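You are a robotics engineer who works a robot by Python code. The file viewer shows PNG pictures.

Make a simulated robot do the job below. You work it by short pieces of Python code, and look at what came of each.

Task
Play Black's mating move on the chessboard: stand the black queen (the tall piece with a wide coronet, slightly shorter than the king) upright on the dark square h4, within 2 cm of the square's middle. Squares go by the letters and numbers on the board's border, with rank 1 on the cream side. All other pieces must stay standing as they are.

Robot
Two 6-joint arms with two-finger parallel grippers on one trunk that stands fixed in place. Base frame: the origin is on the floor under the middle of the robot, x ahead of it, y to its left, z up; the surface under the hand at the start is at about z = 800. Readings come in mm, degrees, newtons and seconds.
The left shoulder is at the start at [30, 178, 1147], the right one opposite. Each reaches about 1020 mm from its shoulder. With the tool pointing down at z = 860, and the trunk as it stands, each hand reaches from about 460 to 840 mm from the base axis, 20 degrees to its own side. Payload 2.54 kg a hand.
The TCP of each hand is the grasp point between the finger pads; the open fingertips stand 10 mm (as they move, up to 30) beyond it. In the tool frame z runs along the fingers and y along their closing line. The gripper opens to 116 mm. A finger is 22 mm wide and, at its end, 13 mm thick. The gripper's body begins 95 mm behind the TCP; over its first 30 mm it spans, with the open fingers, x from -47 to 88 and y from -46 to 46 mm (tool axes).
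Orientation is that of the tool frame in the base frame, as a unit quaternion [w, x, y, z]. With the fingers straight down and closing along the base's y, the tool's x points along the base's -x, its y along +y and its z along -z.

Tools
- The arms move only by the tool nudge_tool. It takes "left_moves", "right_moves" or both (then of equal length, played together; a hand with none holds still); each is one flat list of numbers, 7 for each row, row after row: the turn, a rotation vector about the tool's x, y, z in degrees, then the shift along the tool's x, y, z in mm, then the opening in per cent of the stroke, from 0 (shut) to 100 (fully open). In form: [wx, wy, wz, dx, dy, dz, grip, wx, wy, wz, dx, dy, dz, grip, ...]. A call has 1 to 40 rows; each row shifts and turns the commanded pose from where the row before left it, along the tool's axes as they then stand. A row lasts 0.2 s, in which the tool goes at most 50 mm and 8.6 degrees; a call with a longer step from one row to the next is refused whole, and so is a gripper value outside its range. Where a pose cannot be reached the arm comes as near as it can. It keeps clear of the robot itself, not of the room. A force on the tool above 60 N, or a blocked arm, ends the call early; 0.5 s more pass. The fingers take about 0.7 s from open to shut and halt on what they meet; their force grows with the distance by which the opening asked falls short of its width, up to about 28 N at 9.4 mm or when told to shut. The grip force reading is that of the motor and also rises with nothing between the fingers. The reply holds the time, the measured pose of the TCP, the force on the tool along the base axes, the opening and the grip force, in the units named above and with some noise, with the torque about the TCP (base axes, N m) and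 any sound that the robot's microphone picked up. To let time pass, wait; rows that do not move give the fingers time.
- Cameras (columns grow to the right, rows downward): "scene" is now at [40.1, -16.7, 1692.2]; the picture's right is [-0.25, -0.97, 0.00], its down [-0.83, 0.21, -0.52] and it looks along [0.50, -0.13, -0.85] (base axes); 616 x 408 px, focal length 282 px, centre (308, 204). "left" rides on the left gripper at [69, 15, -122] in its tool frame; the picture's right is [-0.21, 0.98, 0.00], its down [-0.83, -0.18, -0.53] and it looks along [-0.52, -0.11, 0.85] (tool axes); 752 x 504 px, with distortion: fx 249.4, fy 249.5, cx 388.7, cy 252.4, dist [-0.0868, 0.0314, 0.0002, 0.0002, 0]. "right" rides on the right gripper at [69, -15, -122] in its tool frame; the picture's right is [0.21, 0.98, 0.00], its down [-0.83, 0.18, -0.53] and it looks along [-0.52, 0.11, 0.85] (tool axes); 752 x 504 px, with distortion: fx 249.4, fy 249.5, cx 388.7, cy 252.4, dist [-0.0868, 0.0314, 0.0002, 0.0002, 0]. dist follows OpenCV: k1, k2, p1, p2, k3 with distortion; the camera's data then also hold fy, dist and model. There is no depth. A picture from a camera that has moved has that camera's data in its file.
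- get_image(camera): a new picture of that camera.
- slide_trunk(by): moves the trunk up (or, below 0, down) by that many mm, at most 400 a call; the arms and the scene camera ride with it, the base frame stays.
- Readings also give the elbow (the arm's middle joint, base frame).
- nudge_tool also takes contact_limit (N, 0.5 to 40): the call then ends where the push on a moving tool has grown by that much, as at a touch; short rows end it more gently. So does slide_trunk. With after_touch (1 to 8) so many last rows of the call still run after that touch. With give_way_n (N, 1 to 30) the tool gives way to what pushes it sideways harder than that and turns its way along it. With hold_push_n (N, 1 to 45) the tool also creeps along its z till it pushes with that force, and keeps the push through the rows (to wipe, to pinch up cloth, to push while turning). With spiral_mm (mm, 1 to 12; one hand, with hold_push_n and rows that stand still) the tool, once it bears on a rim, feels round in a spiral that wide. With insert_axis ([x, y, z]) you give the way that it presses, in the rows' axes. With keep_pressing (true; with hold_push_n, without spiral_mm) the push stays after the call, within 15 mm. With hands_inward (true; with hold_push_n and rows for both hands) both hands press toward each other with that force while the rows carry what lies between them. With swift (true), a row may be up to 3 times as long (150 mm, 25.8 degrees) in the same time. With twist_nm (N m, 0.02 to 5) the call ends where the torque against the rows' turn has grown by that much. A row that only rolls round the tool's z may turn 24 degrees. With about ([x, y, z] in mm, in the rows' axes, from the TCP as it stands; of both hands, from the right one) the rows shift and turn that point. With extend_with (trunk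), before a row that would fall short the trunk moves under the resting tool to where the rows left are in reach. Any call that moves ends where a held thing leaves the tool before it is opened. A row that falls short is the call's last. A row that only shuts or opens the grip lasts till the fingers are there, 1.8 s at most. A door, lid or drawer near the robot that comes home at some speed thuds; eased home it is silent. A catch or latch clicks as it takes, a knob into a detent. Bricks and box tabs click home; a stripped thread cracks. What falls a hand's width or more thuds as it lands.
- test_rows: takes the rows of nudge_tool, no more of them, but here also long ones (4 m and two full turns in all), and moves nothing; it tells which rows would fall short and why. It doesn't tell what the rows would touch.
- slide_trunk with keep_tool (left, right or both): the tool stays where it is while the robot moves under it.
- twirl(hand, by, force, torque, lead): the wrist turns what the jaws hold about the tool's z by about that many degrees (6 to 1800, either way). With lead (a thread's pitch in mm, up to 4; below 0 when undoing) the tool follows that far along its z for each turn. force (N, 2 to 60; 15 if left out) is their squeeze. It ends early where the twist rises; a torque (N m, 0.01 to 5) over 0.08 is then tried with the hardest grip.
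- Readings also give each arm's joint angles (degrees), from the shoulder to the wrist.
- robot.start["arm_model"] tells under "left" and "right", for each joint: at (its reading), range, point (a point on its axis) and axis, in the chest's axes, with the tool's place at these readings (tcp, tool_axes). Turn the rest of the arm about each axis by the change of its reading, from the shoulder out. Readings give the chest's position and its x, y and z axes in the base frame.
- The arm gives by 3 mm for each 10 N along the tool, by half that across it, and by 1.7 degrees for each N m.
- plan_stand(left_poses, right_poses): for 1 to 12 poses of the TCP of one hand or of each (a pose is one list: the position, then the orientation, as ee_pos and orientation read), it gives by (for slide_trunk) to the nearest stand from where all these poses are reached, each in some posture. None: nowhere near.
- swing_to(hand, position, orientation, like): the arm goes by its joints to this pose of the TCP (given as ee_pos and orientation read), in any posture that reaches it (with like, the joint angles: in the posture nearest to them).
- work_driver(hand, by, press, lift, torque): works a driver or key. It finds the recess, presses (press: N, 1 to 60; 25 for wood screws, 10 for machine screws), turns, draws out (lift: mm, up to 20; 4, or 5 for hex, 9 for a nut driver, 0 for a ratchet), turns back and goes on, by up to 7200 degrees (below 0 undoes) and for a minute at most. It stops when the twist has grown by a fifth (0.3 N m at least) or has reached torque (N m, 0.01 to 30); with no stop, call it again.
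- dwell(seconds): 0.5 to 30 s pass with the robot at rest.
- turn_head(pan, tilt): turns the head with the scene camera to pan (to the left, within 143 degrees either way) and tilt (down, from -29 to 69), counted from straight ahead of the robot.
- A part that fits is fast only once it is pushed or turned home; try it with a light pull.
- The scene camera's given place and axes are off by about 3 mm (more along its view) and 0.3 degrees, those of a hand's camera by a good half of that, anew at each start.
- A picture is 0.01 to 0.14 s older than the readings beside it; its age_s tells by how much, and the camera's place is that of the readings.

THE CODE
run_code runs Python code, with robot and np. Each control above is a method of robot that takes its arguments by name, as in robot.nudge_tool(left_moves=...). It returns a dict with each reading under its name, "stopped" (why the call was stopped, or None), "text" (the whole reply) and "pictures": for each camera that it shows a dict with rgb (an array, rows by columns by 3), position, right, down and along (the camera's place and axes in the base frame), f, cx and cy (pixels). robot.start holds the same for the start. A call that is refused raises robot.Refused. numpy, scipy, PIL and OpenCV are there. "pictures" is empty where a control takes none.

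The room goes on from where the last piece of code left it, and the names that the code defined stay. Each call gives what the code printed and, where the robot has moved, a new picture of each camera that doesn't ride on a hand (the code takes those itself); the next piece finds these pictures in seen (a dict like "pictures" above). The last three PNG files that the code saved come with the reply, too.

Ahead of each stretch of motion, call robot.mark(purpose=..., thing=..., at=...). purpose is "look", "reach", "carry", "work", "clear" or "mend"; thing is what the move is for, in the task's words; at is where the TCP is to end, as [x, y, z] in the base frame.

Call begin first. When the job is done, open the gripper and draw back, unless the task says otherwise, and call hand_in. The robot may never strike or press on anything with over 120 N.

Request:
begin()

```text
The code runs in /workdir/runs/start0.
time_s: 0.0
left_ee_pos: [522.6, 246.2, 1086.4]
left_orientation: [0.0, 0.0, 1.0, 0.001]
left_ft_force: [0.9, 0.0, 0.7]
left_moment: [-0.01, 0.04, -0.02]
left_width: 116.1
left_gripper_force: 0.1
left_joint angles: [7.8, 17.0, 0.0, 117.6, -0.1, 89.8, -7.8]
left_elbow: [133.0, 190.5, 1487.7]
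right_ee_pos: [420.8, -174.7, 1047.9]
right_orientation: [0.001, 0.001, 1.0, -0.001]
right_ft_force: [-0.3, 0.5, -0.3]
right_moment: [0.03, 0.06, 0.0]
right_width: 116.2
right_gripper_force: 0.1
right_joint angles: [-0.5, 5.4, 0.0, 128.6, 0.0, 89.9, 0.5]
right_elbow: [62.8, -177.6, 1499.9]
trunk travel left (down, up): [-195.0, 345.0]
chest position: [3.2, -0.0, 1145.6]
chest axes: [[1.0, -0.0002, -0.0024], [0.0002, 1.0, -0.0002], [0.0024, 0.0002, 1.0]]
head pan, tilt: [-14.4, 58.6]
at 0 s; pictures: scene
```

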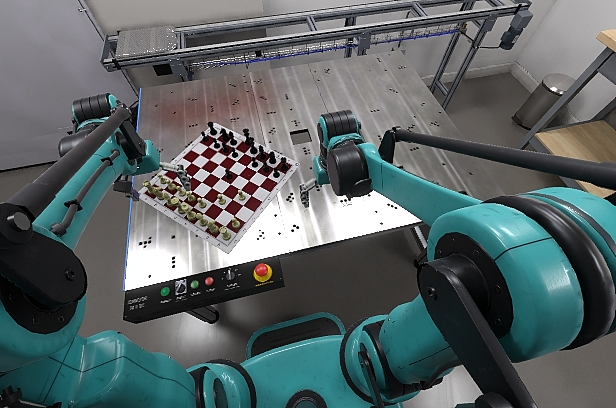

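```python
from PIL import Image
import cv2
print(robot.start.keys())
P={}
for c in ['scene','left','right']:
    r=robot.get_image(camera=c)
    p=r['pictures'][c]; P[c]=p
    print(c,{k:v for k,v in p.items() if k!='rgb'})
im=Image.fromarray(P['scene']['rgb']).crop((120,105,320,265)).resize((1400,1120),Image.BICUBIC); im.save('s.png')
Image.fromarray(P['left']['rgb']).resize((1504,1008),Image.BICUBIC).save('l.png')
Image.fromarray(P['right']['rgb']).resize((1504,1008),Image.BICUBIC).save('r.png')
print(robot.start['arm_model'])
```

```text
dict_keys(['stopped', 'text', 'time_s', 'left_ee_pos', 'left_orientation', 'left_ft_force', 'left_moment', 'left_width', 'left_gripper_force', 'left_joint angles', 'left_elbow', 'right_ee_pos', 'right_orientation', 'right_ft_force', 'right_moment', 'right_width', 'right_gripper_force', 'right_joint angles', 'right_elbow', 'trunk travel left (down, up)', 'chest position', 'chest axes', 'head pan, tilt', 'pictures', 'arm_model'])
scene {'position': array([  40.1,  -16.7, 1692.2]), 'right': array([-2.485e-01, -9.686e-01,  8.000e-04]), 'down': array([-0.8279,  0.2119, -0.5193]), 'along': array([ 0.5029, -0.1297, -0.8546]), 'f': 282.3, 'cx': 308.0, 'cy': 204.0, 'age_s': 0.111}
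left {'position': array([ 453.6,  260.5, 1208.7]), 'right': array([0.2145, 0.9767, 0.0023]), 'down': array([ 0.8258, -0.1826,  0.5336]), 'along': array([ 0.5216, -0.1126, -0.8457]), 'f': 249.4, 'cx': 388.7, 'cy': 252.4, 'fy': 249.5, 'dist': array([-0.0868,  0.0314,  0.0002,  0.0002,  0.    ]), 'model': 'radial', 'age_s': 0.08}
right {'position': array([ 351.6, -189.7, 1170. ]), 'right': array([-2.140e-01,  9.768e-01, -6.000e-04]), 'down': array([0.8269, 0.1816, 0.5323]), 'along': array([ 0.5201,  0.1134, -0.8466]), 'f': 249.4, 'cx': 388.7, 'cy': 252.4, 'fy': 249.5, 'dist': array([-0.0868,  0.0314,  0.0002,  0.0002,  0.    ]), 'model': 'radial', 'age_s': 0.107}
{'left': {'at': [7.79, 17.03, 0.0, 117.6, -0.06, 89.84, -7.77], 'range': [[-129.0, 129.0], [-52.0, 84.0], [0.0, 0.0], [28.0, 167.0], [-164.0, 164.0], [-115.0, 115.0], [-172.0, 172.0]], 'point': [[27.6, 177.9, -162.3], [27.3, 177.9, 1.4], [57.8, 182.1, 102.9], [129.0, 191.9, 339.8], [416.0, 231.1, 189.2], [515.1, 244.7, 189.5], [515.4, 244.8, 124.5]], 'axis': [[-0.0024, -0.0002, 1.0], [0.0, 0.0, 0.0], [0.0, 0.0, 0.0], [0.0, 0.0, 0.0], [-0.9908, -0.1355, -0.0024], [-0.1355, 0.9908, 0.0009], [-0.005, -0.0016, 1.0]], 'slides': [False, False, False, False, False, False, False], 'tcp': [516.3, 245.1, -55.5], 'tool_axes': [[-1.0, -0.0003, -0.005], [-0.0003, 1.0, 0.0016], [0.005, 0.0016, -1.0]]}, 'right': {'at': [-0.52, 5.37, 0.0, 128.65, -0.04, 89.91, 0.53], 'range': [[-129.0, 129.0], [-52.0, 84.0], [0.0, 0.0], [28.0, 167.0], [-164.0, 164.0], [-115.0, 115.0], [-172.0, 172.0]], 'point': [[27.6, -178.3, -162.4], [27.3, -178.3, 1.3], [36.9, -178.3, 107.0], [59.5, -178.1, 353.5], [314.9, -175.8, 150.2], [414.9, -174.9, 150.5], [415.2, -174.9, 85.5]], 'axis': [[0.0024, 0.0002, -1.0], [0.0, 0.0, 0.0], [0.0, 0.0, 0.0], [0.0, 0.0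, 0.0], [1.0, 0.009, 0.0024], [-0.009, 1.0, -0.0006], [0.0039, -0.0006, -1.0]], 'slides': [False, False, False, False, False, False, False], 'tcp': [415.9, -175.0, -94.5], 'tool_axes': [[-1.0, 0.0003, -0.0039], [0.0003, 1.0, -0.0006], [0.0039, -0.0006, -1.0]]}}
at 0 s; pictures: s.png, l.png, r.png
```

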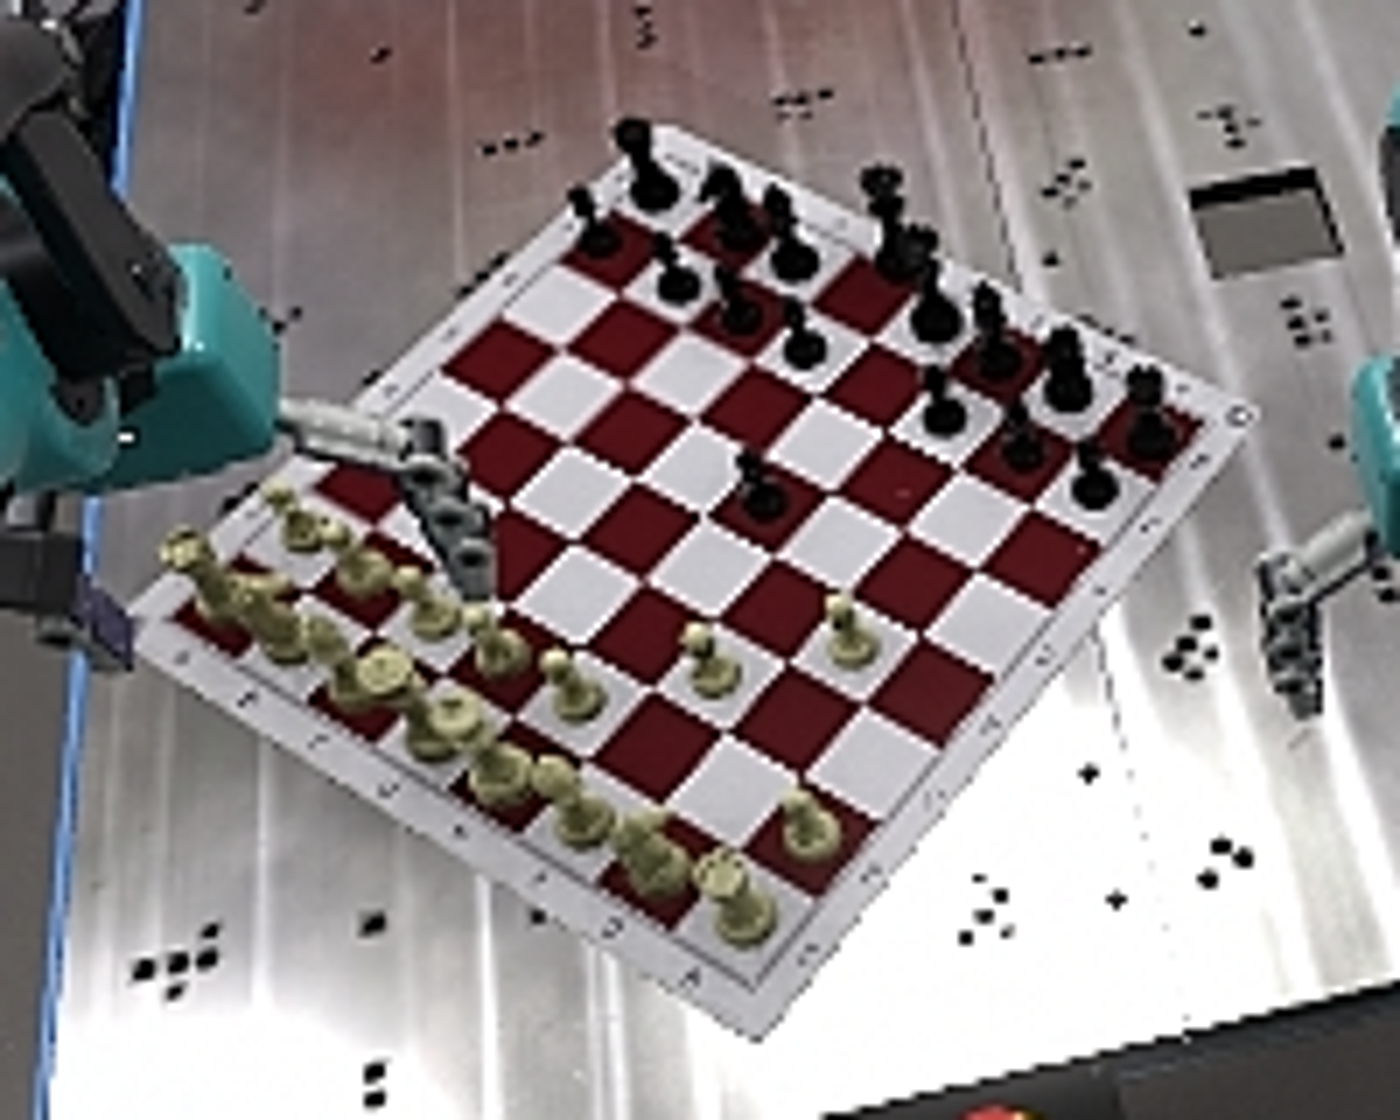

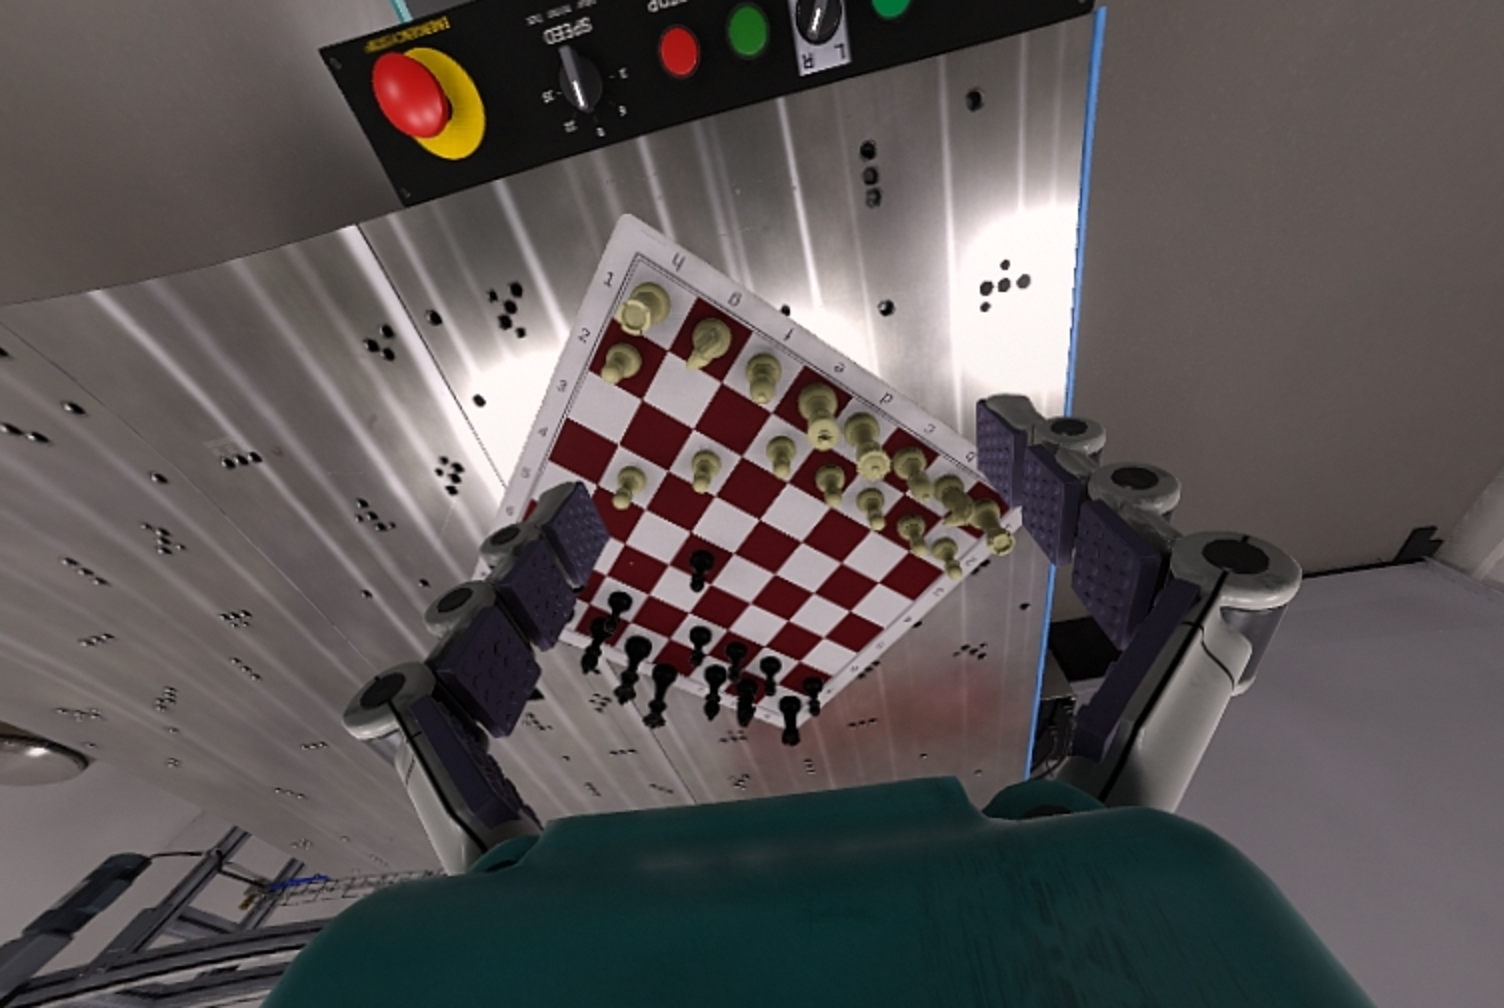

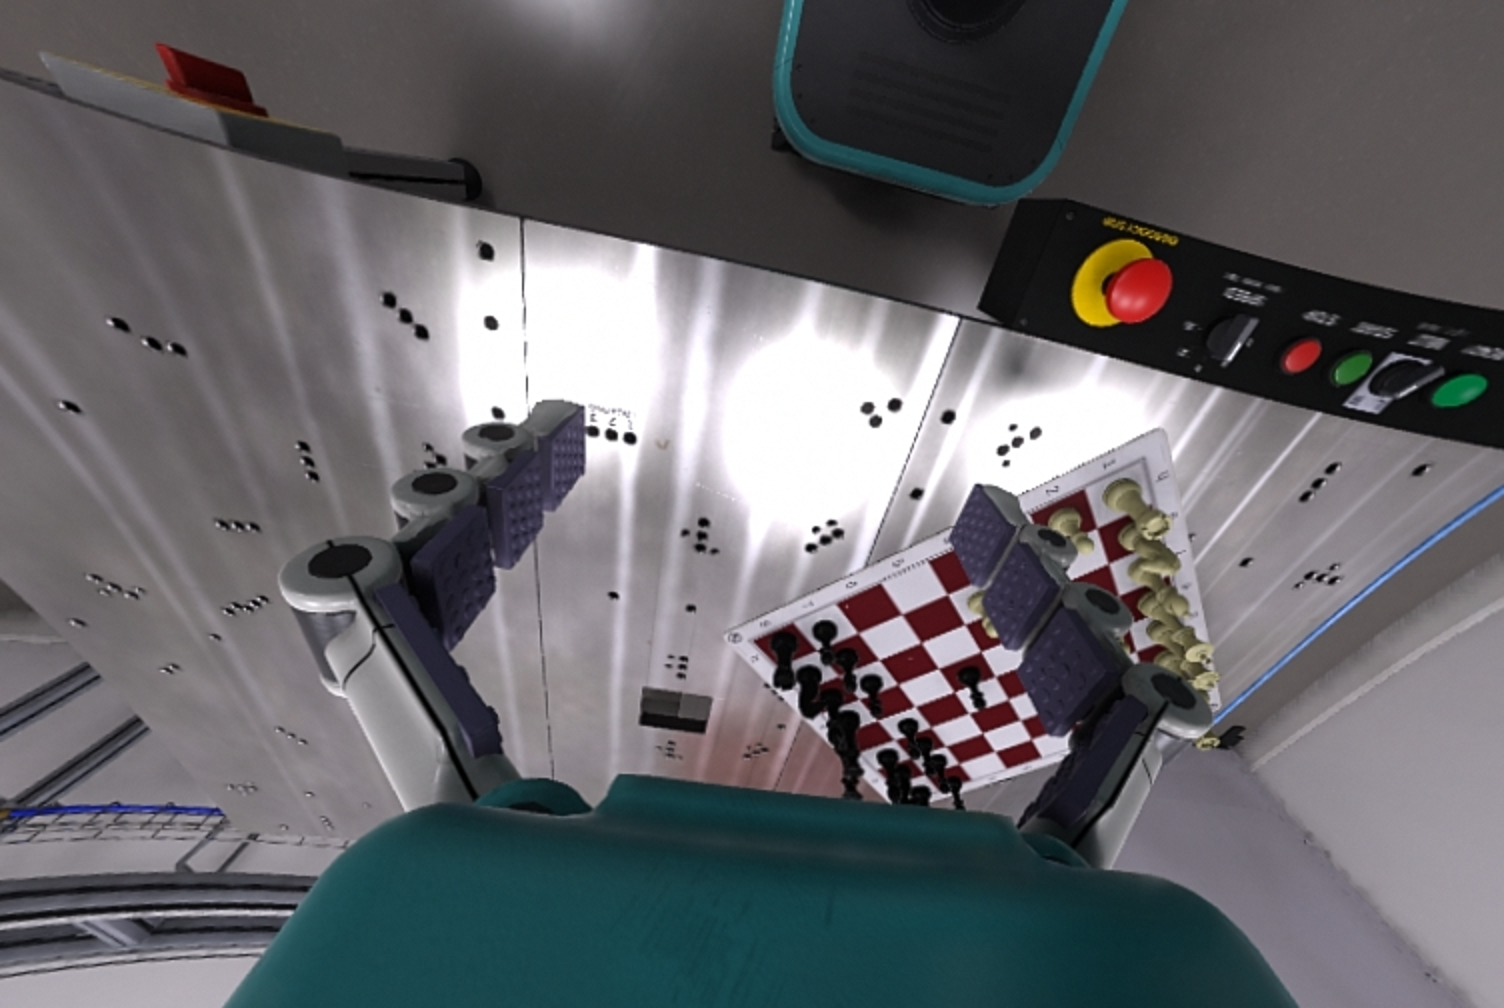

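```python
from scipy.optimize import least_squares
from scipy.spatial.transform import Rotation as Rot
def cam(p):
    R=np.array([p['right'],p['down'],p['along']],float)
    U,_,Vt=np.linalg.svd(R); R=U@Vt
    K=np.array([[p['f'],0,p['cx']],[0,p.get('fy',p['f']),p['cy']],[0,0,1.]])
    d=np.array(p.get('dist',np.zeros(5)),float)
    return R,np.array(p['position'],float),K,d
def proj(p,X):
    R,t,K,d=cam(p); X=np.atleast_2d(np.array(X,float))
    Xc=(X-t)@R.T
    return cv2.projectPoints(Xc,np.zeros(3),np.zeros(3),K,d)[0].reshape(-1,2)
def ray(p,uv):
    R,t,K,d=cam(p)
    n=cv2.undistortPointsIter(np.array(uv,float).reshape(-1,1,2),K,d,None,None,(3,100,1e-9)).reshape(-1,2)
    v=np.c_[n,np.ones(len(n))]@R
    return t,v/np.linalg.norm(v,axis=1)[:,None]
def onz(p,uv,z):
    t,v=ray(p,uv); return t+v*((z-t[2])/v[:,2])[:,None]
def avg(c,n=8):
    ps=[robot.get_image(camera=c)['pictures'][c] for i in range(n)]
    p=dict(ps[-1]); p['rgb']=np.mean([q['rgb'].astype(float) for q in ps],0).round().astype(np.uint8)
    for k in ['position','right','down','along']: p[k]=np.mean([q[k] for q in ps],0)
    return p
def crop(p,box,s,name,g=1.0,pts=None):
    a=(255*(p['rgb']/255.)**g).astype(np.uint8)
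    im=np.array(Image.fromarray(a).crop(box).resize(((box[2]-box[0])*s,(box[3]-box[1])*s),Image.BICUBIC))
    if pts is not None:
        for u,v in pts: cv2.circle(im,(int(round((u+.5-box[0])*s)),int(round((v+.5-box[1])*s))),2,(0,255,0),-1)
    Image.fromarray(im).save(name)
P={c:avg(c) for c in ['scene','left','right']}
# rough corners from scene crop
def sc(u,v): return [120+u/7-.5,105+v/7-.5]
pts={(0,0):sc(170,617),(8,1):sc(822,897),(8,8):sc(1205,420),(8,4):sc(996,677),(0,6):sc(560,258),(0,4):sc(440,366),(7,0):sc(672,931)}
for k,v in pts.items(): print(k,onz(P['scene'],v,800))
crop(P['left'],(280,290,420,380),10,'l.png',0.55)
crop(P['scene'],(215,115,295,185),16,'s.png',0.55)
crop(P['right'],(370,300,500,410),10,'r.png',0.55)
```

```text
(0, 0) [[768.16987117 438.11696365 800.        ]]
(8, 1) [[513.41428428 116.6787774  800.        ]]
(8, 8) [[ 762.4494656  -134.48618753  800.        ]]
(8, 4) [[619.47954486  11.4199033  800.        ]]
(0, 6) [[983.46480724 219.18937279 800.        ]]
(0, 4) [[913.51405028 292.23845487 800.        ]]
(7, 0) [[513.26225802 190.49868965 800.        ]]
at 0 s; pictures: l.png, s.png, r.png
```

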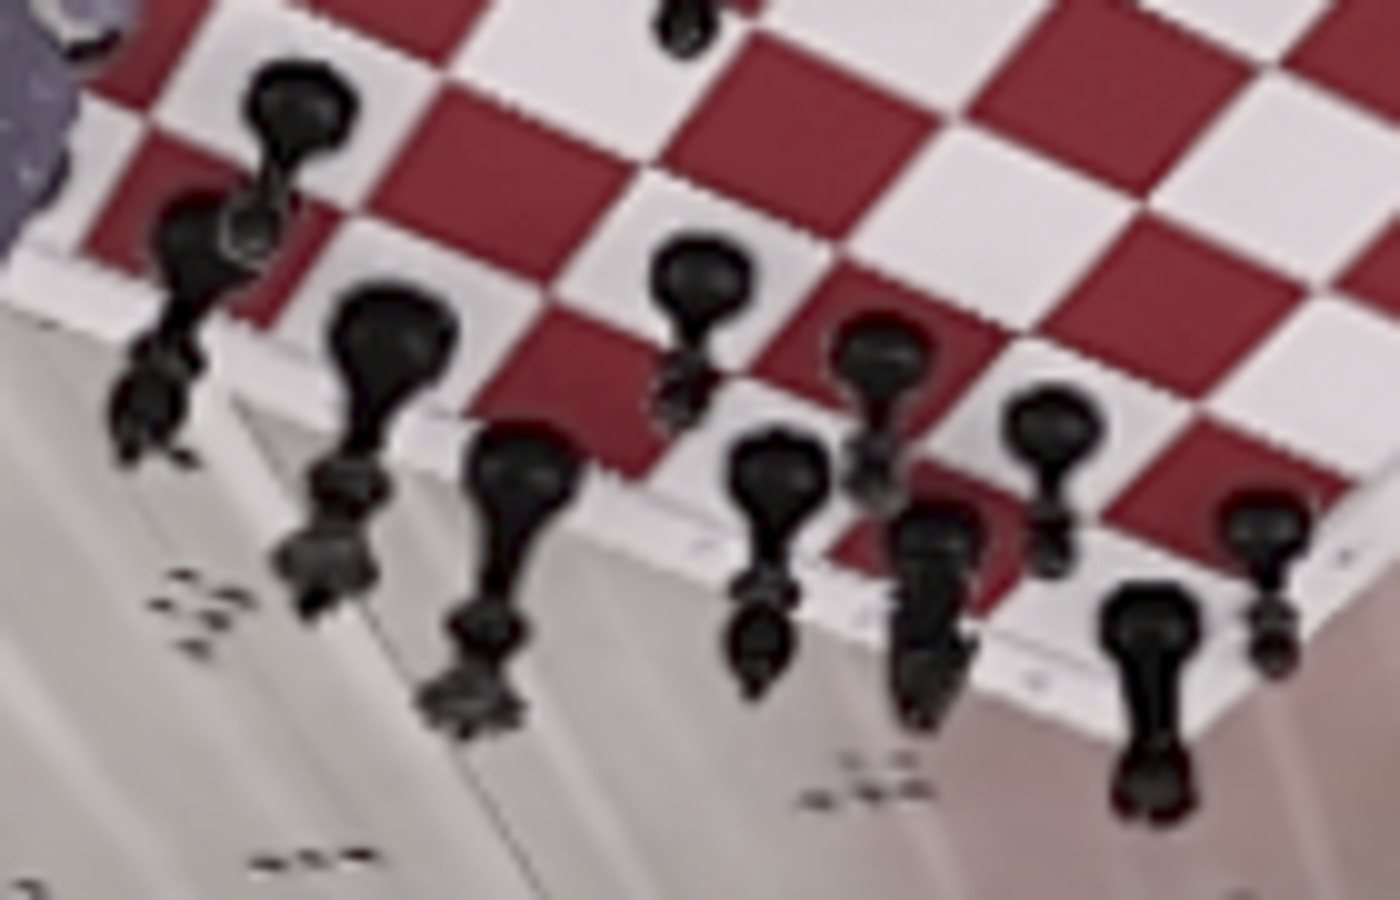

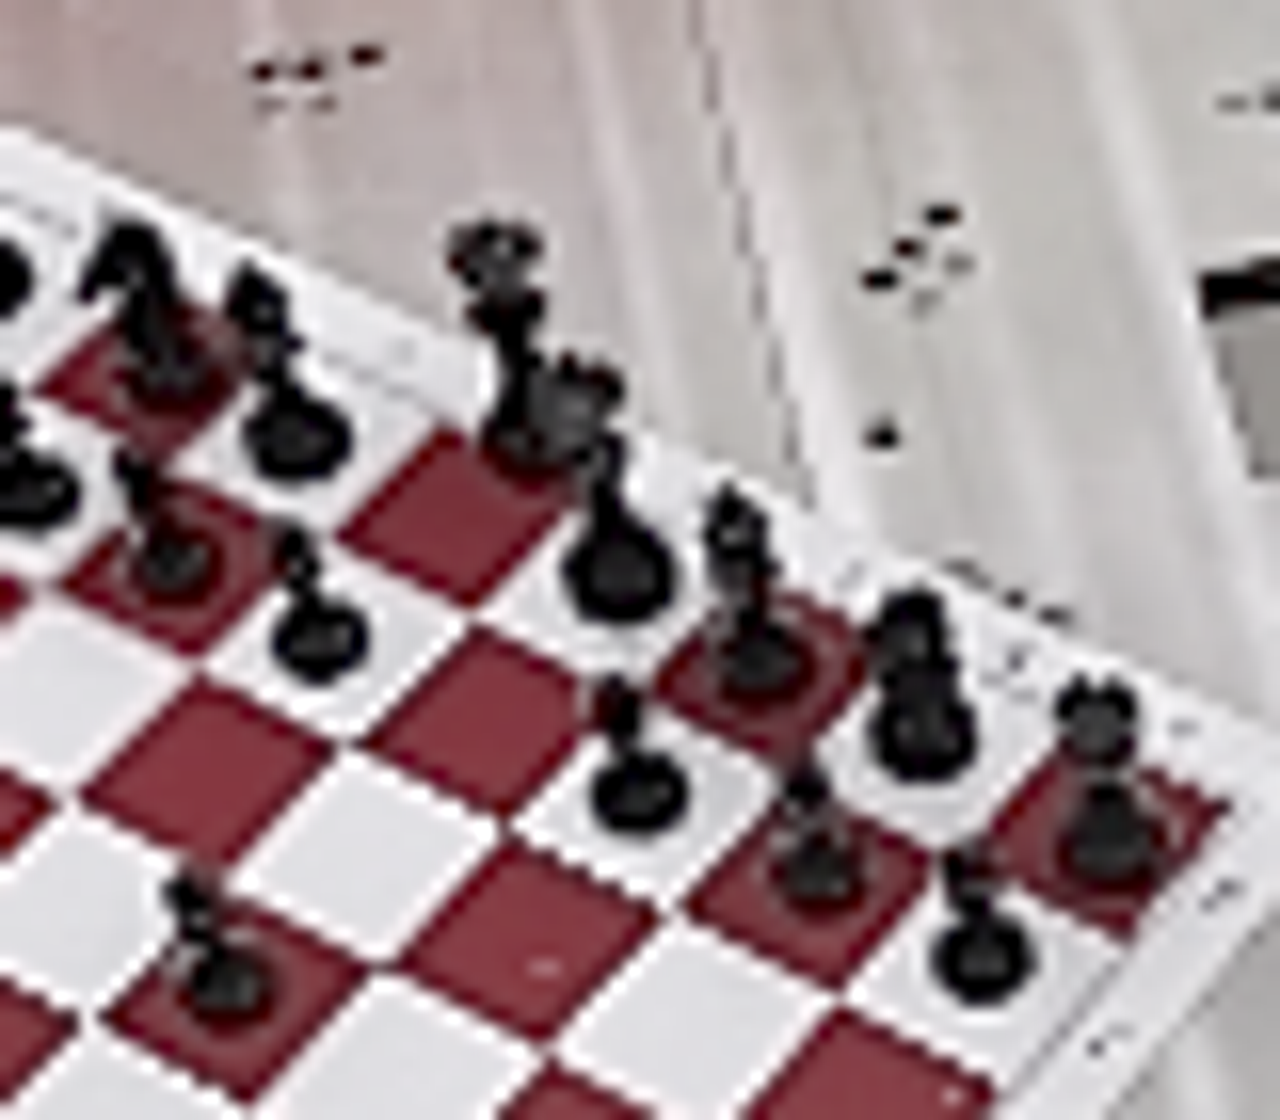

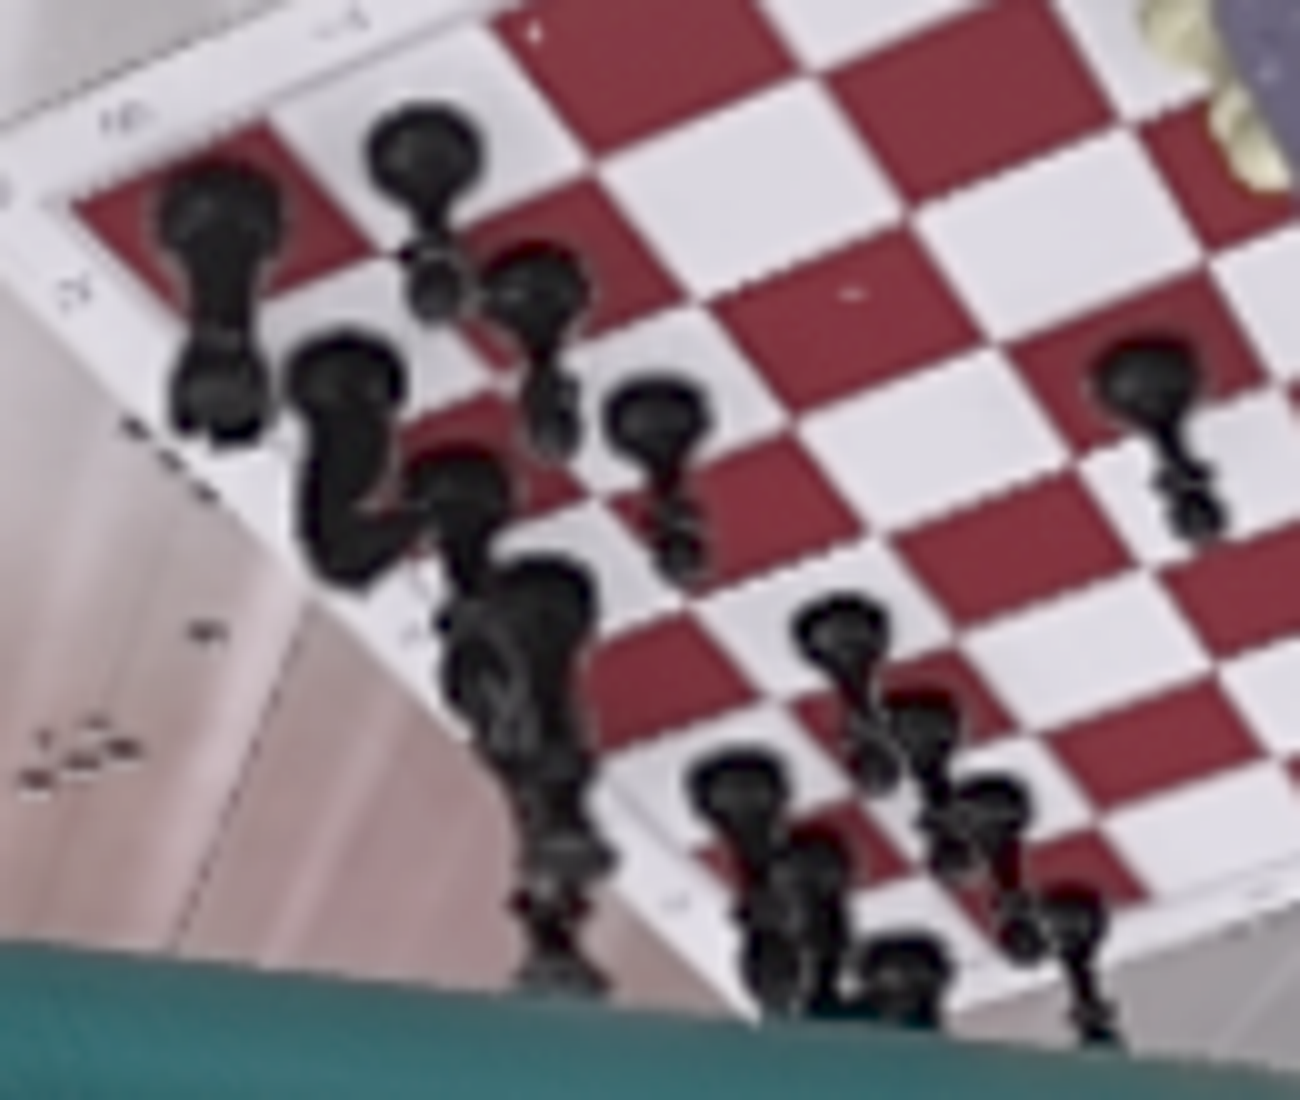

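```python
def bpt(b,i,j,h=0):
    x,y,z,th,s=b
    ex=np.array([np.cos(th),np.sin(th),0]); ey=np.array([-np.sin(th),np.cos(th),0])
    return np.array([x,y,z+h])+s*((i-4)*ex+(j-4)*ey)
ks=list(pts); W=np.array([onz(P['scene'],pts[k],800)[0] for k in ks])
f=least_squares(lambda q:(np.array([bpt([q[0],q[1],800,q[2],q[3]],*k) for k in ks])-W).ravel(),[765,150,-2.35,50])
b0=[f.x[0],f.x[1],800,f.x[2],f.x[3]]; print(b0)
def corners(p,b,win=3,maxd=4):
    g=p['rgb'][:,:,1].astype(np.float32); out={}
    rgb=p['rgb'].astype(float)
    for i in range(1,8):
        for j in range(1,8):
            uv=proj(p,bpt(b,i,j))[0]
            if not(10<uv[0]<g.shape[1]-10 and 10<uv[1]<g.shape[0]-10): continue
            c=cv2.cornerSubPix(g,uv.astype(np.float32).reshape(1,1,2).copy(),(win,win),(-1,-1),(3,50,1e-3)).ravel()
            if np.linalg.norm(c-uv)>maxd: continue
            ok=True
            for di,dj in [(1,1),(-1,-1),(1,-1),(-1,1)]:
              for a,bb in [(.2,.2),(.35,.18),(.18,.35)]:
                q=proj(p,bpt(b,i+a*di,j+bb*dj))[0]+c-uv
                if not(0<=q[0]<g.shape[1]-1 and 0<=q[1]<g.shape[0]-1): ok=False; continue
                col=rgb[int(round(q[1])),int(round(q[0]))]
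                dark=((i+(di-1)//2)+(j+(dj-1)//2))%2==0
                if dark: ok&= col[0]>1.6*col[1] and col[0]>40
                else: ok&= col.min()>100 and col[2]>0.88*col[0]
            if ok: out[(i,j)]=c
    return out
C={c:corners(P[c],b0) for c in P}
for c in C: print(c,len(C[c]))
def res(b,cs):
    return np.concatenate([(proj(P[c],[bpt(b,*k) for k in C[c]])-np.array(list(C[c].values()))).ravel() for c in cs])
f=least_squares(res,b0,args=(list(C),),loss='soft_l1',f_scale=.5); B=f.x; print(B,np.degrees(B[3]),np.std(f.fun))
for c in C:
    g=least_squares(lambda q:res([q[0],q[1],B[2],q[2],q[3]],[c]),[B[0],B[1],B[3],B[4]],loss='soft_l1',f_scale=.5); print(c,g.x,np.std(g.fun))
    g=least_squares(lambda q:res([q[0],q[1],801,q[2],q[3]],[c]),[B[0],B[1],B[3],B[4]],loss='soft_l1',f_scale=.5); print(c,801,g.x,np.std(g.fun))
print('h4',bpt(B,7.5,3.5),'d8',bpt(B,3.5,7.5),'e8',bpt(B,4.5,7.5))
def tri(obs):
    A=np.zeros((3,3));bb=np.zeros(3);L=[]
    for p,uv in obs:
        t,v=ray(p,uv);v=v[0];M=np.eye(3)-np.outer(v,v);A+=M;bb+=M@t;L.append((M,t))
    X=np.linalg.solve(A,bb); return X,[round(np.linalg.norm(M@(X-t)),1) for M,t in L]
L_=lambda u,v:[280+u/10-.5,290+v/10-.5]
S_=lambda u,v:[215+u/16-.5,115+v/16-.5]
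R_=lambda u,v:[370+u/10-.5,300+v/10-.5]
print('Q crown',tri([(P['left'],L_(470,703)),(P['scene'],S_(495,252)),(P['right'],R_(563,990))]))
print('Q collar',tri([(P['left'],L_(487,630)),(P['scene'],S_(506,308)),(P['right'],R_(550,905))]))
print('K crown',tri([(P['left'],L_(325,565)),(P['scene'],S_(575,395)),(P['right'],R_(565,858))]))
print('Q base',onz(P['left'],L_(523,468),B[2]+7),onz(P['scene'],S_(535,437),B[2]+7))
print('K base',onz(P['left'],L_(393,335),B[2]+7),onz(P['scene'],S_(620,575),B[2]+7))
```

```text
[np.float64(765.7523551511024), np.float64(151.1332977309763), 800, np.float64(-2.36959991951684), np.float64(50.823570108147145)]
scene 25
left 0
right 0
Traceback (most recent call last):
  File "code3", line 33, in <module>
    f=least_squares(res,b0,args=(list(C),),loss='soft_l1',f_scale=.5); B=f.x; print(B,np.degrees(B[3]),np.std(f.fun))
  File "code3", line 32, in res
    return np.concatenate([(proj(P[c],[bpt(b,*k) for k in C[c]])-np.array(list(C[c].values()))).ravel() for c in cs])
                            ~~~~^^^^^^^^^^^^^^^^^^^^^^^^^^^^^^^^
  File "code2", line 12, in proj
    Xc=(X-t)@R.T
        ~^~
ValueError: operands could not be broadcast together with shapes (1,0) (3,)
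at 0 s; pictures: none, as the robot has not moved
```

```python
G=[bpt(b0,i,j) for i in range(9) for j in range(9)]
crop(P['left'],(220,90,530,380),4,'l.png',1,proj(P['left'],G))
crop(P['scene'],(120,105,320,265),6,'s.png',1,proj(P['scene'],G))
crop(P['right'],(350,200,630,420),4,'r.png',1,proj(P['right'],G))
```

```text
at 0 s; pictures: l.png, s.png, r.png
```

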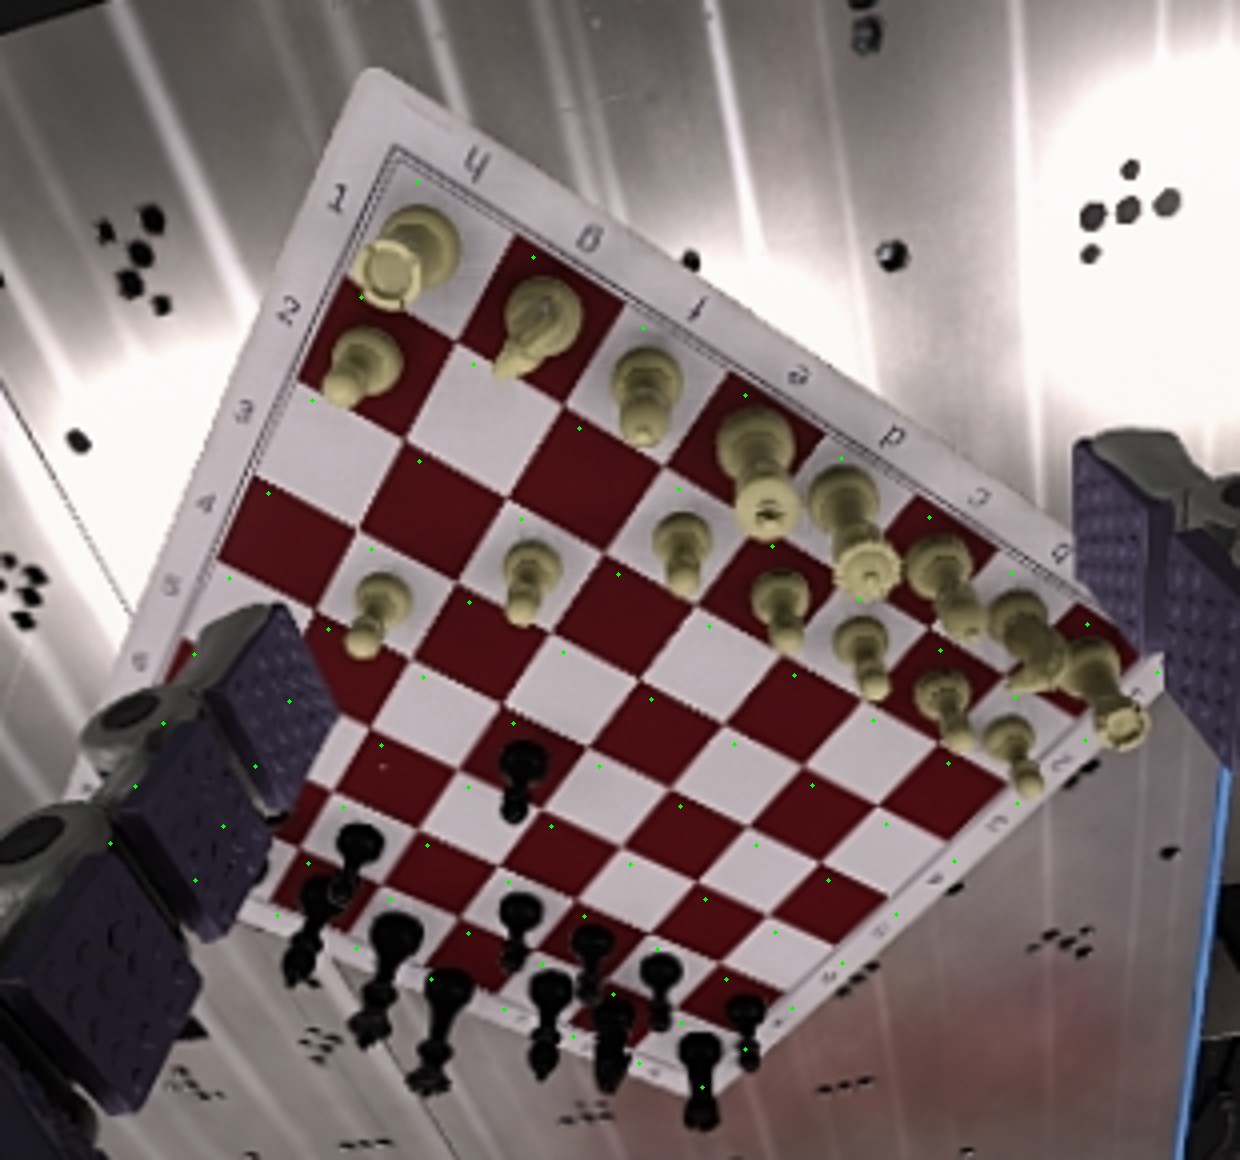

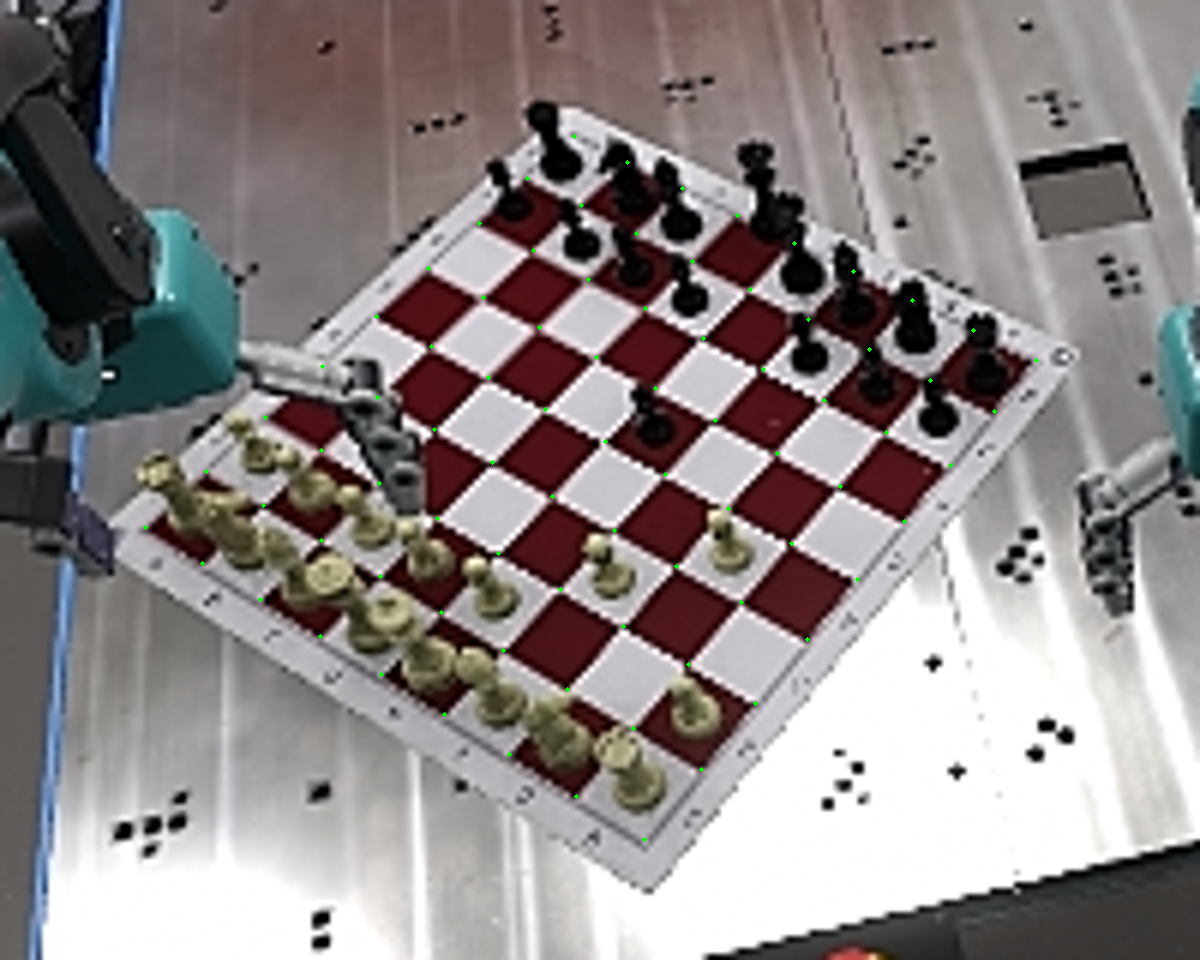

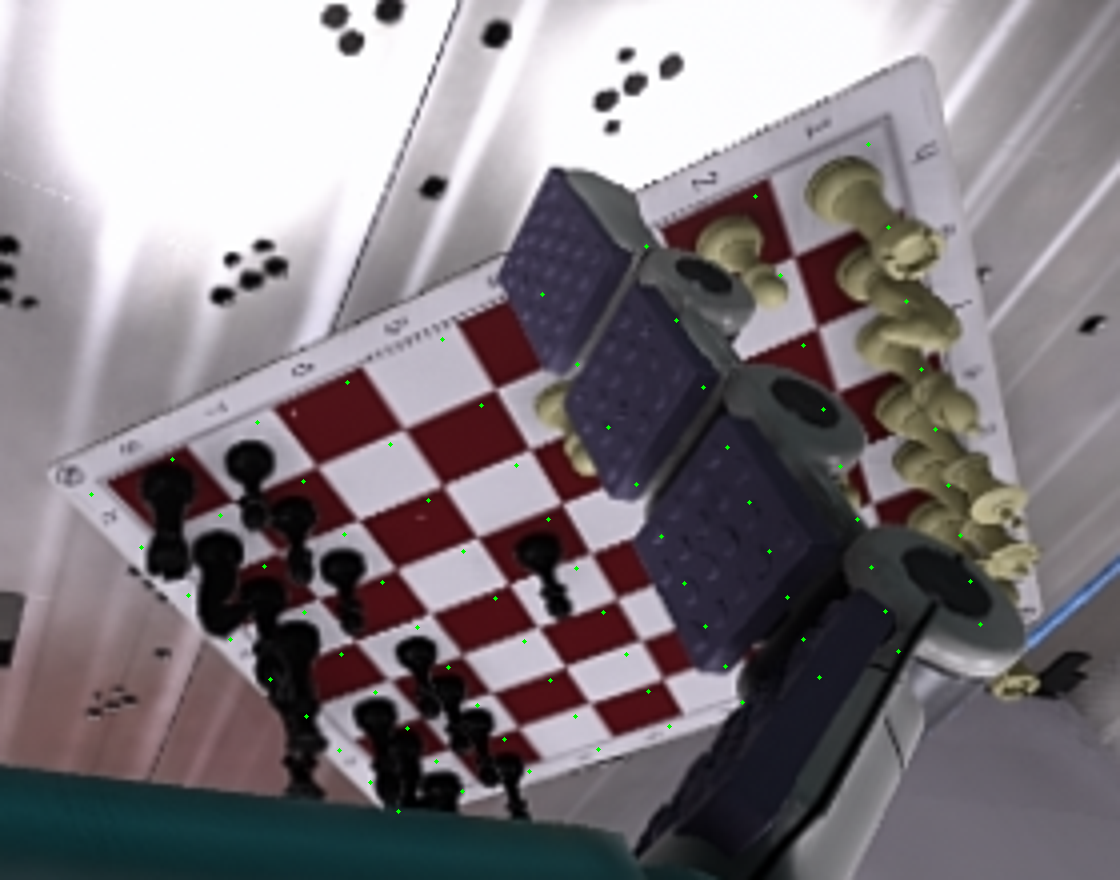

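```python
l4=lambda u,v:[220+u/4-.5,90+v/4-.5]; r4=lambda u,v:[350+u/4-.5,200+v/4-.5]
seed={'left':{(7,1):l4(456,341),(7,2):l4(405,441),(7,3):l4(357,530),(4,2):l4(697,604),(1,3):l4(878,805),(1,5):l4(770,913),(4,7):l4(459,915),(5,6):l4(419,828)},
'right':{(7,1):r4(795,258),(7,6):r4(319,466),(7,5):r4(406,428),(6,6):r4(360,522),(5,5):r4(480,537),(3,5):r4(540,623),(2,5):r4(566,663)}}
bs={'scene':b0}
for c in seed:
    ks=list(seed[c]); W=np.array([onz(P[c],seed[c][k],800)[0] for k in ks])
    f=least_squares(lambda q:(np.array([bpt([q[0],q[1],800,q[2],q[3]],*k) for k in ks])-W).ravel(),[765,150,-2.35,50])
    bs[c]=[f.x[0],f.x[1],800,f.x[2],f.x[3]]; print(c,bs[c])
C={c:corners(P[c],bs[c]) for c in P}
for c in C: print(c,len(C[c]))
f=least_squares(res,b0,args=(list(C),),loss='soft_l1',f_scale=.5); B=f.x; print(B,np.degrees(B[3]),np.std(f.fun))
for cs in [['left','right'],['left','scene'],['scene','right']]:
    f=least_squares(res,B,args=(cs,),loss='soft_l1',f_scale=.5);print(cs,f.x,np.std(f.fun))
for c in C:
    g=least_squares(lambda q:res([q[0],q[1],B[2],q[2],q[3]],[c]),[B[0],B[1],B[3],B[4]],loss='soft_l1',f_scale=.5); print(c,g.x,np.std(g.fun))
print('h4',bpt(B,7.5,3.5),'d8',bpt(B,3.5,7.5),'e8',bpt(B,4.5,7.5))
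def tri(obs):
    A=np.zeros((3,3));bb=np.zeros(3);L=[]
    for p,uv in obs:
        t,v=ray(p,uv);v=v[0];M=np.eye(3)-np.outer(v,v);A+=M;bb+=M@t;L.append((M,t))
    X=np.linalg.solve(A,bb); return X,[round(float(np.linalg.norm(M@(X-t))),1) for M,t in L]
L_=lambda u,v:[280+u/10-.5,290+v/10-.5]
S_=lambda u,v:[215+u/16-.5,115+v/16-.5]
R_=lambda u,v:[370+u/10-.5,300+v/10-.5]
print('Q crown',tri([(P['left'],L_(470,703)),(P['scene'],S_(495,252)),(P['right'],R_(563,990))]))
print('Q collar',tri([(P['left'],L_(487,630)),(P['scene'],S_(506,308)),(P['right'],R_(550,905))]))
print('K crown',tri([(P['left'],L_(325,565)),(P['scene'],S_(575,395)),(P['right'],R_(565,858))]))
print('Q base',onz(P['left'],L_(523,468),B[2]+7),onz(P['scene'],S_(535,437),B[2]+7))
print('K base',onz(P['left'],L_(393,335),B[2]+7),onz(P['scene'],S_(620,575),B[2]+7))
```

```text
left [np.float64(752.2763229658574), np.float64(149.395321424969), 800, np.float64(-2.3607984725134172), np.float64(50.11223648428563)]
right [np.float64(750.6197210220037), np.float64(153.2809787076712), 800, np.float64(-2.360032158596761), np.float64(49.61521372973029)]
scene 25
left 24
right 14
[749.70639197 150.55010503 805.00564859  -2.36228039  49.72331015] -135.34869616205677 0.7653715362039982
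['left', 'right'] [749.41037499 150.39692121 804.43123771  -2.36297913  49.72053393] 0.26553523672103146
['left', 'scene'] [748.80341591 150.81980079 807.13578452  -2.36192519  49.53799433] 0.7761296859722987
['scene', 'right'] [752.76318224 152.41081878 802.84990185  -2.36456509  50.1709872 ] 0.8873756703530689
scene [759.85331774 151.0713738   -2.36810438  50.41778018] 0.09038628925500616
left [749.52599404 150.3838364   -2.36242193  49.66406157] 0.0600762807850557
right [747.15249335 149.54170174  -2.3616349   49.6337133 ] 0.09975045285947819
h4 [608.42830659  45.92889662 805.00564859] d8 [889.70061595  44.21708143 805.00564859] e8 [854.32760038   9.27201966 805.00564859]
Q crown (array([911.71049764,  18.5572002 , 874.4931196 ]), [3.0, 6.2, 3.9])
Q collar (array([912.78074975,  18.55257677, 854.10248649]), [2.9, 6.3, 4.2])
K crown (array([860.73662666,   4.62665335, 872.28777495]), [2.8, 5.8, 3.6])
Q base [[903.55067844  21.15379131 812.00564859]] [[917.61813279  18.60799115 812.00564859]]
K base [[852.63607713   7.3811515  812.00564859]] [[864.33982899   4.18735691 812.00564859]]
at 0 s; pictures: none, as the robot has not moved
```

```python
np.set_printoptions(precision=2,suppress=True)
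R0=np.array([[-1,0,0],[0,1,0],[0,0,-1.]]).T
def Rt(yaw,tilt): return (Rot.from_euler('z',yaw,degrees=True)*Rot.from_euler('y',-tilt,degrees=True)).as_matrix()@R0
def q2R(q): return Rot.from_quat([q[1],q[2],q[3],q[0]]).as_matrix()
def R2q(R):
    q=Rot.from_matrix(R).as_quat(); return [q[3],q[0],q[1],q[2]]
def row(p0,Ra,p1,Rb,g):
    return [float(x) for x in list(Rot.from_matrix(Ra.T@Rb).as_rotvec(degrees=True))+list(Ra.T@(np.array(p1)-np.array(p0)))+[g]]
pL=np.array(robot.start['left_ee_pos']);RL=q2R(robot.start['left_orientation'])
print(Rt(-10,40))
for tilt in [30,34,37,40,43]:
    R=Rt(-10,tilt)
    way=[[870,26,930],[906,20,865],[900,21,965],[608,45,930],[608,45,865]]
    rows=[];p,Ra=pL,RL
    for w in way: rows+=row(p,Ra,w,R,50);p,Ra=w,R
    print(tilt,robot.test_rows(left_moves=rows)['text'])
    print(robot.plan_stand(left_poses=[[float(x) for x in list(w)+R2q(R)] for w in way])['text'])
print('estop',tri([(P['left'],[410/2,92/2]),(P['right'],[1142/2,291/2]),(P['scene'],[261,269])]))
print('h1 rook top',tri([(P['left'],l4(388,273)),(P['right'],r4(915,255))]))
print('white K crown',tri([(P['left'],l4(768,507)),(P['right'],r4(1001,505))]))
print('white Q crown',tri([(P['left'],l4(868,571)),(P['right'],r4(1016,560))]))
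crop(P['left'],(380,180,480,260),12,'l.png',1)
```

```text
[[-0.75  0.17  0.63]
 [ 0.13  0.98 -0.11]
 [-0.64 -0.   -0.77]]
30 left hand would fall short: row 2 (row 2: joint 2 at its end (1 is at the shoulder); short by 6.0 mm and 0.0 degrees; another posture of the arm reaches the last pose; with extend_with the robot looks for a place from which the rows are in reach)
by: None
34 every row is in reach
by: None
37 every row is in reach
by: None
40 left hand would fall short: row 5 (row 5: joint 3 at its end (1 is at the shoulder); short by 12.0 mm and 0.0 degrees; the last pose is in reach with the trunk moved by -50.0 mm; with extend_with the robot looks for a place from which the rows are in reach)
by: -100.0
43 left hand would fall short: row 5 (row 5: joint 3 at its end (1 is at the shoulder); short by 31.0 mm and 0.0 degrees; the last pose is in reach with the trunk moved by -50.0 mm; with extend_with the robot looks for a place from which the rows are in reach)
by: -100.0
estop (array([348.2 ,  54.33, 833.22]), [2.0, 2.3, 3.4])
h1 rook top (array([499.36, 150.54, 857.62]), [0.6, 0.6])
white K crown (array([605.79, 261.85, 874.32]), [0.4, 0.4])
white Q crown (array([638.1 , 294.48, 875.73]), [1.2, 1.2])
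at 0 s; pictures: scene, l.png
```

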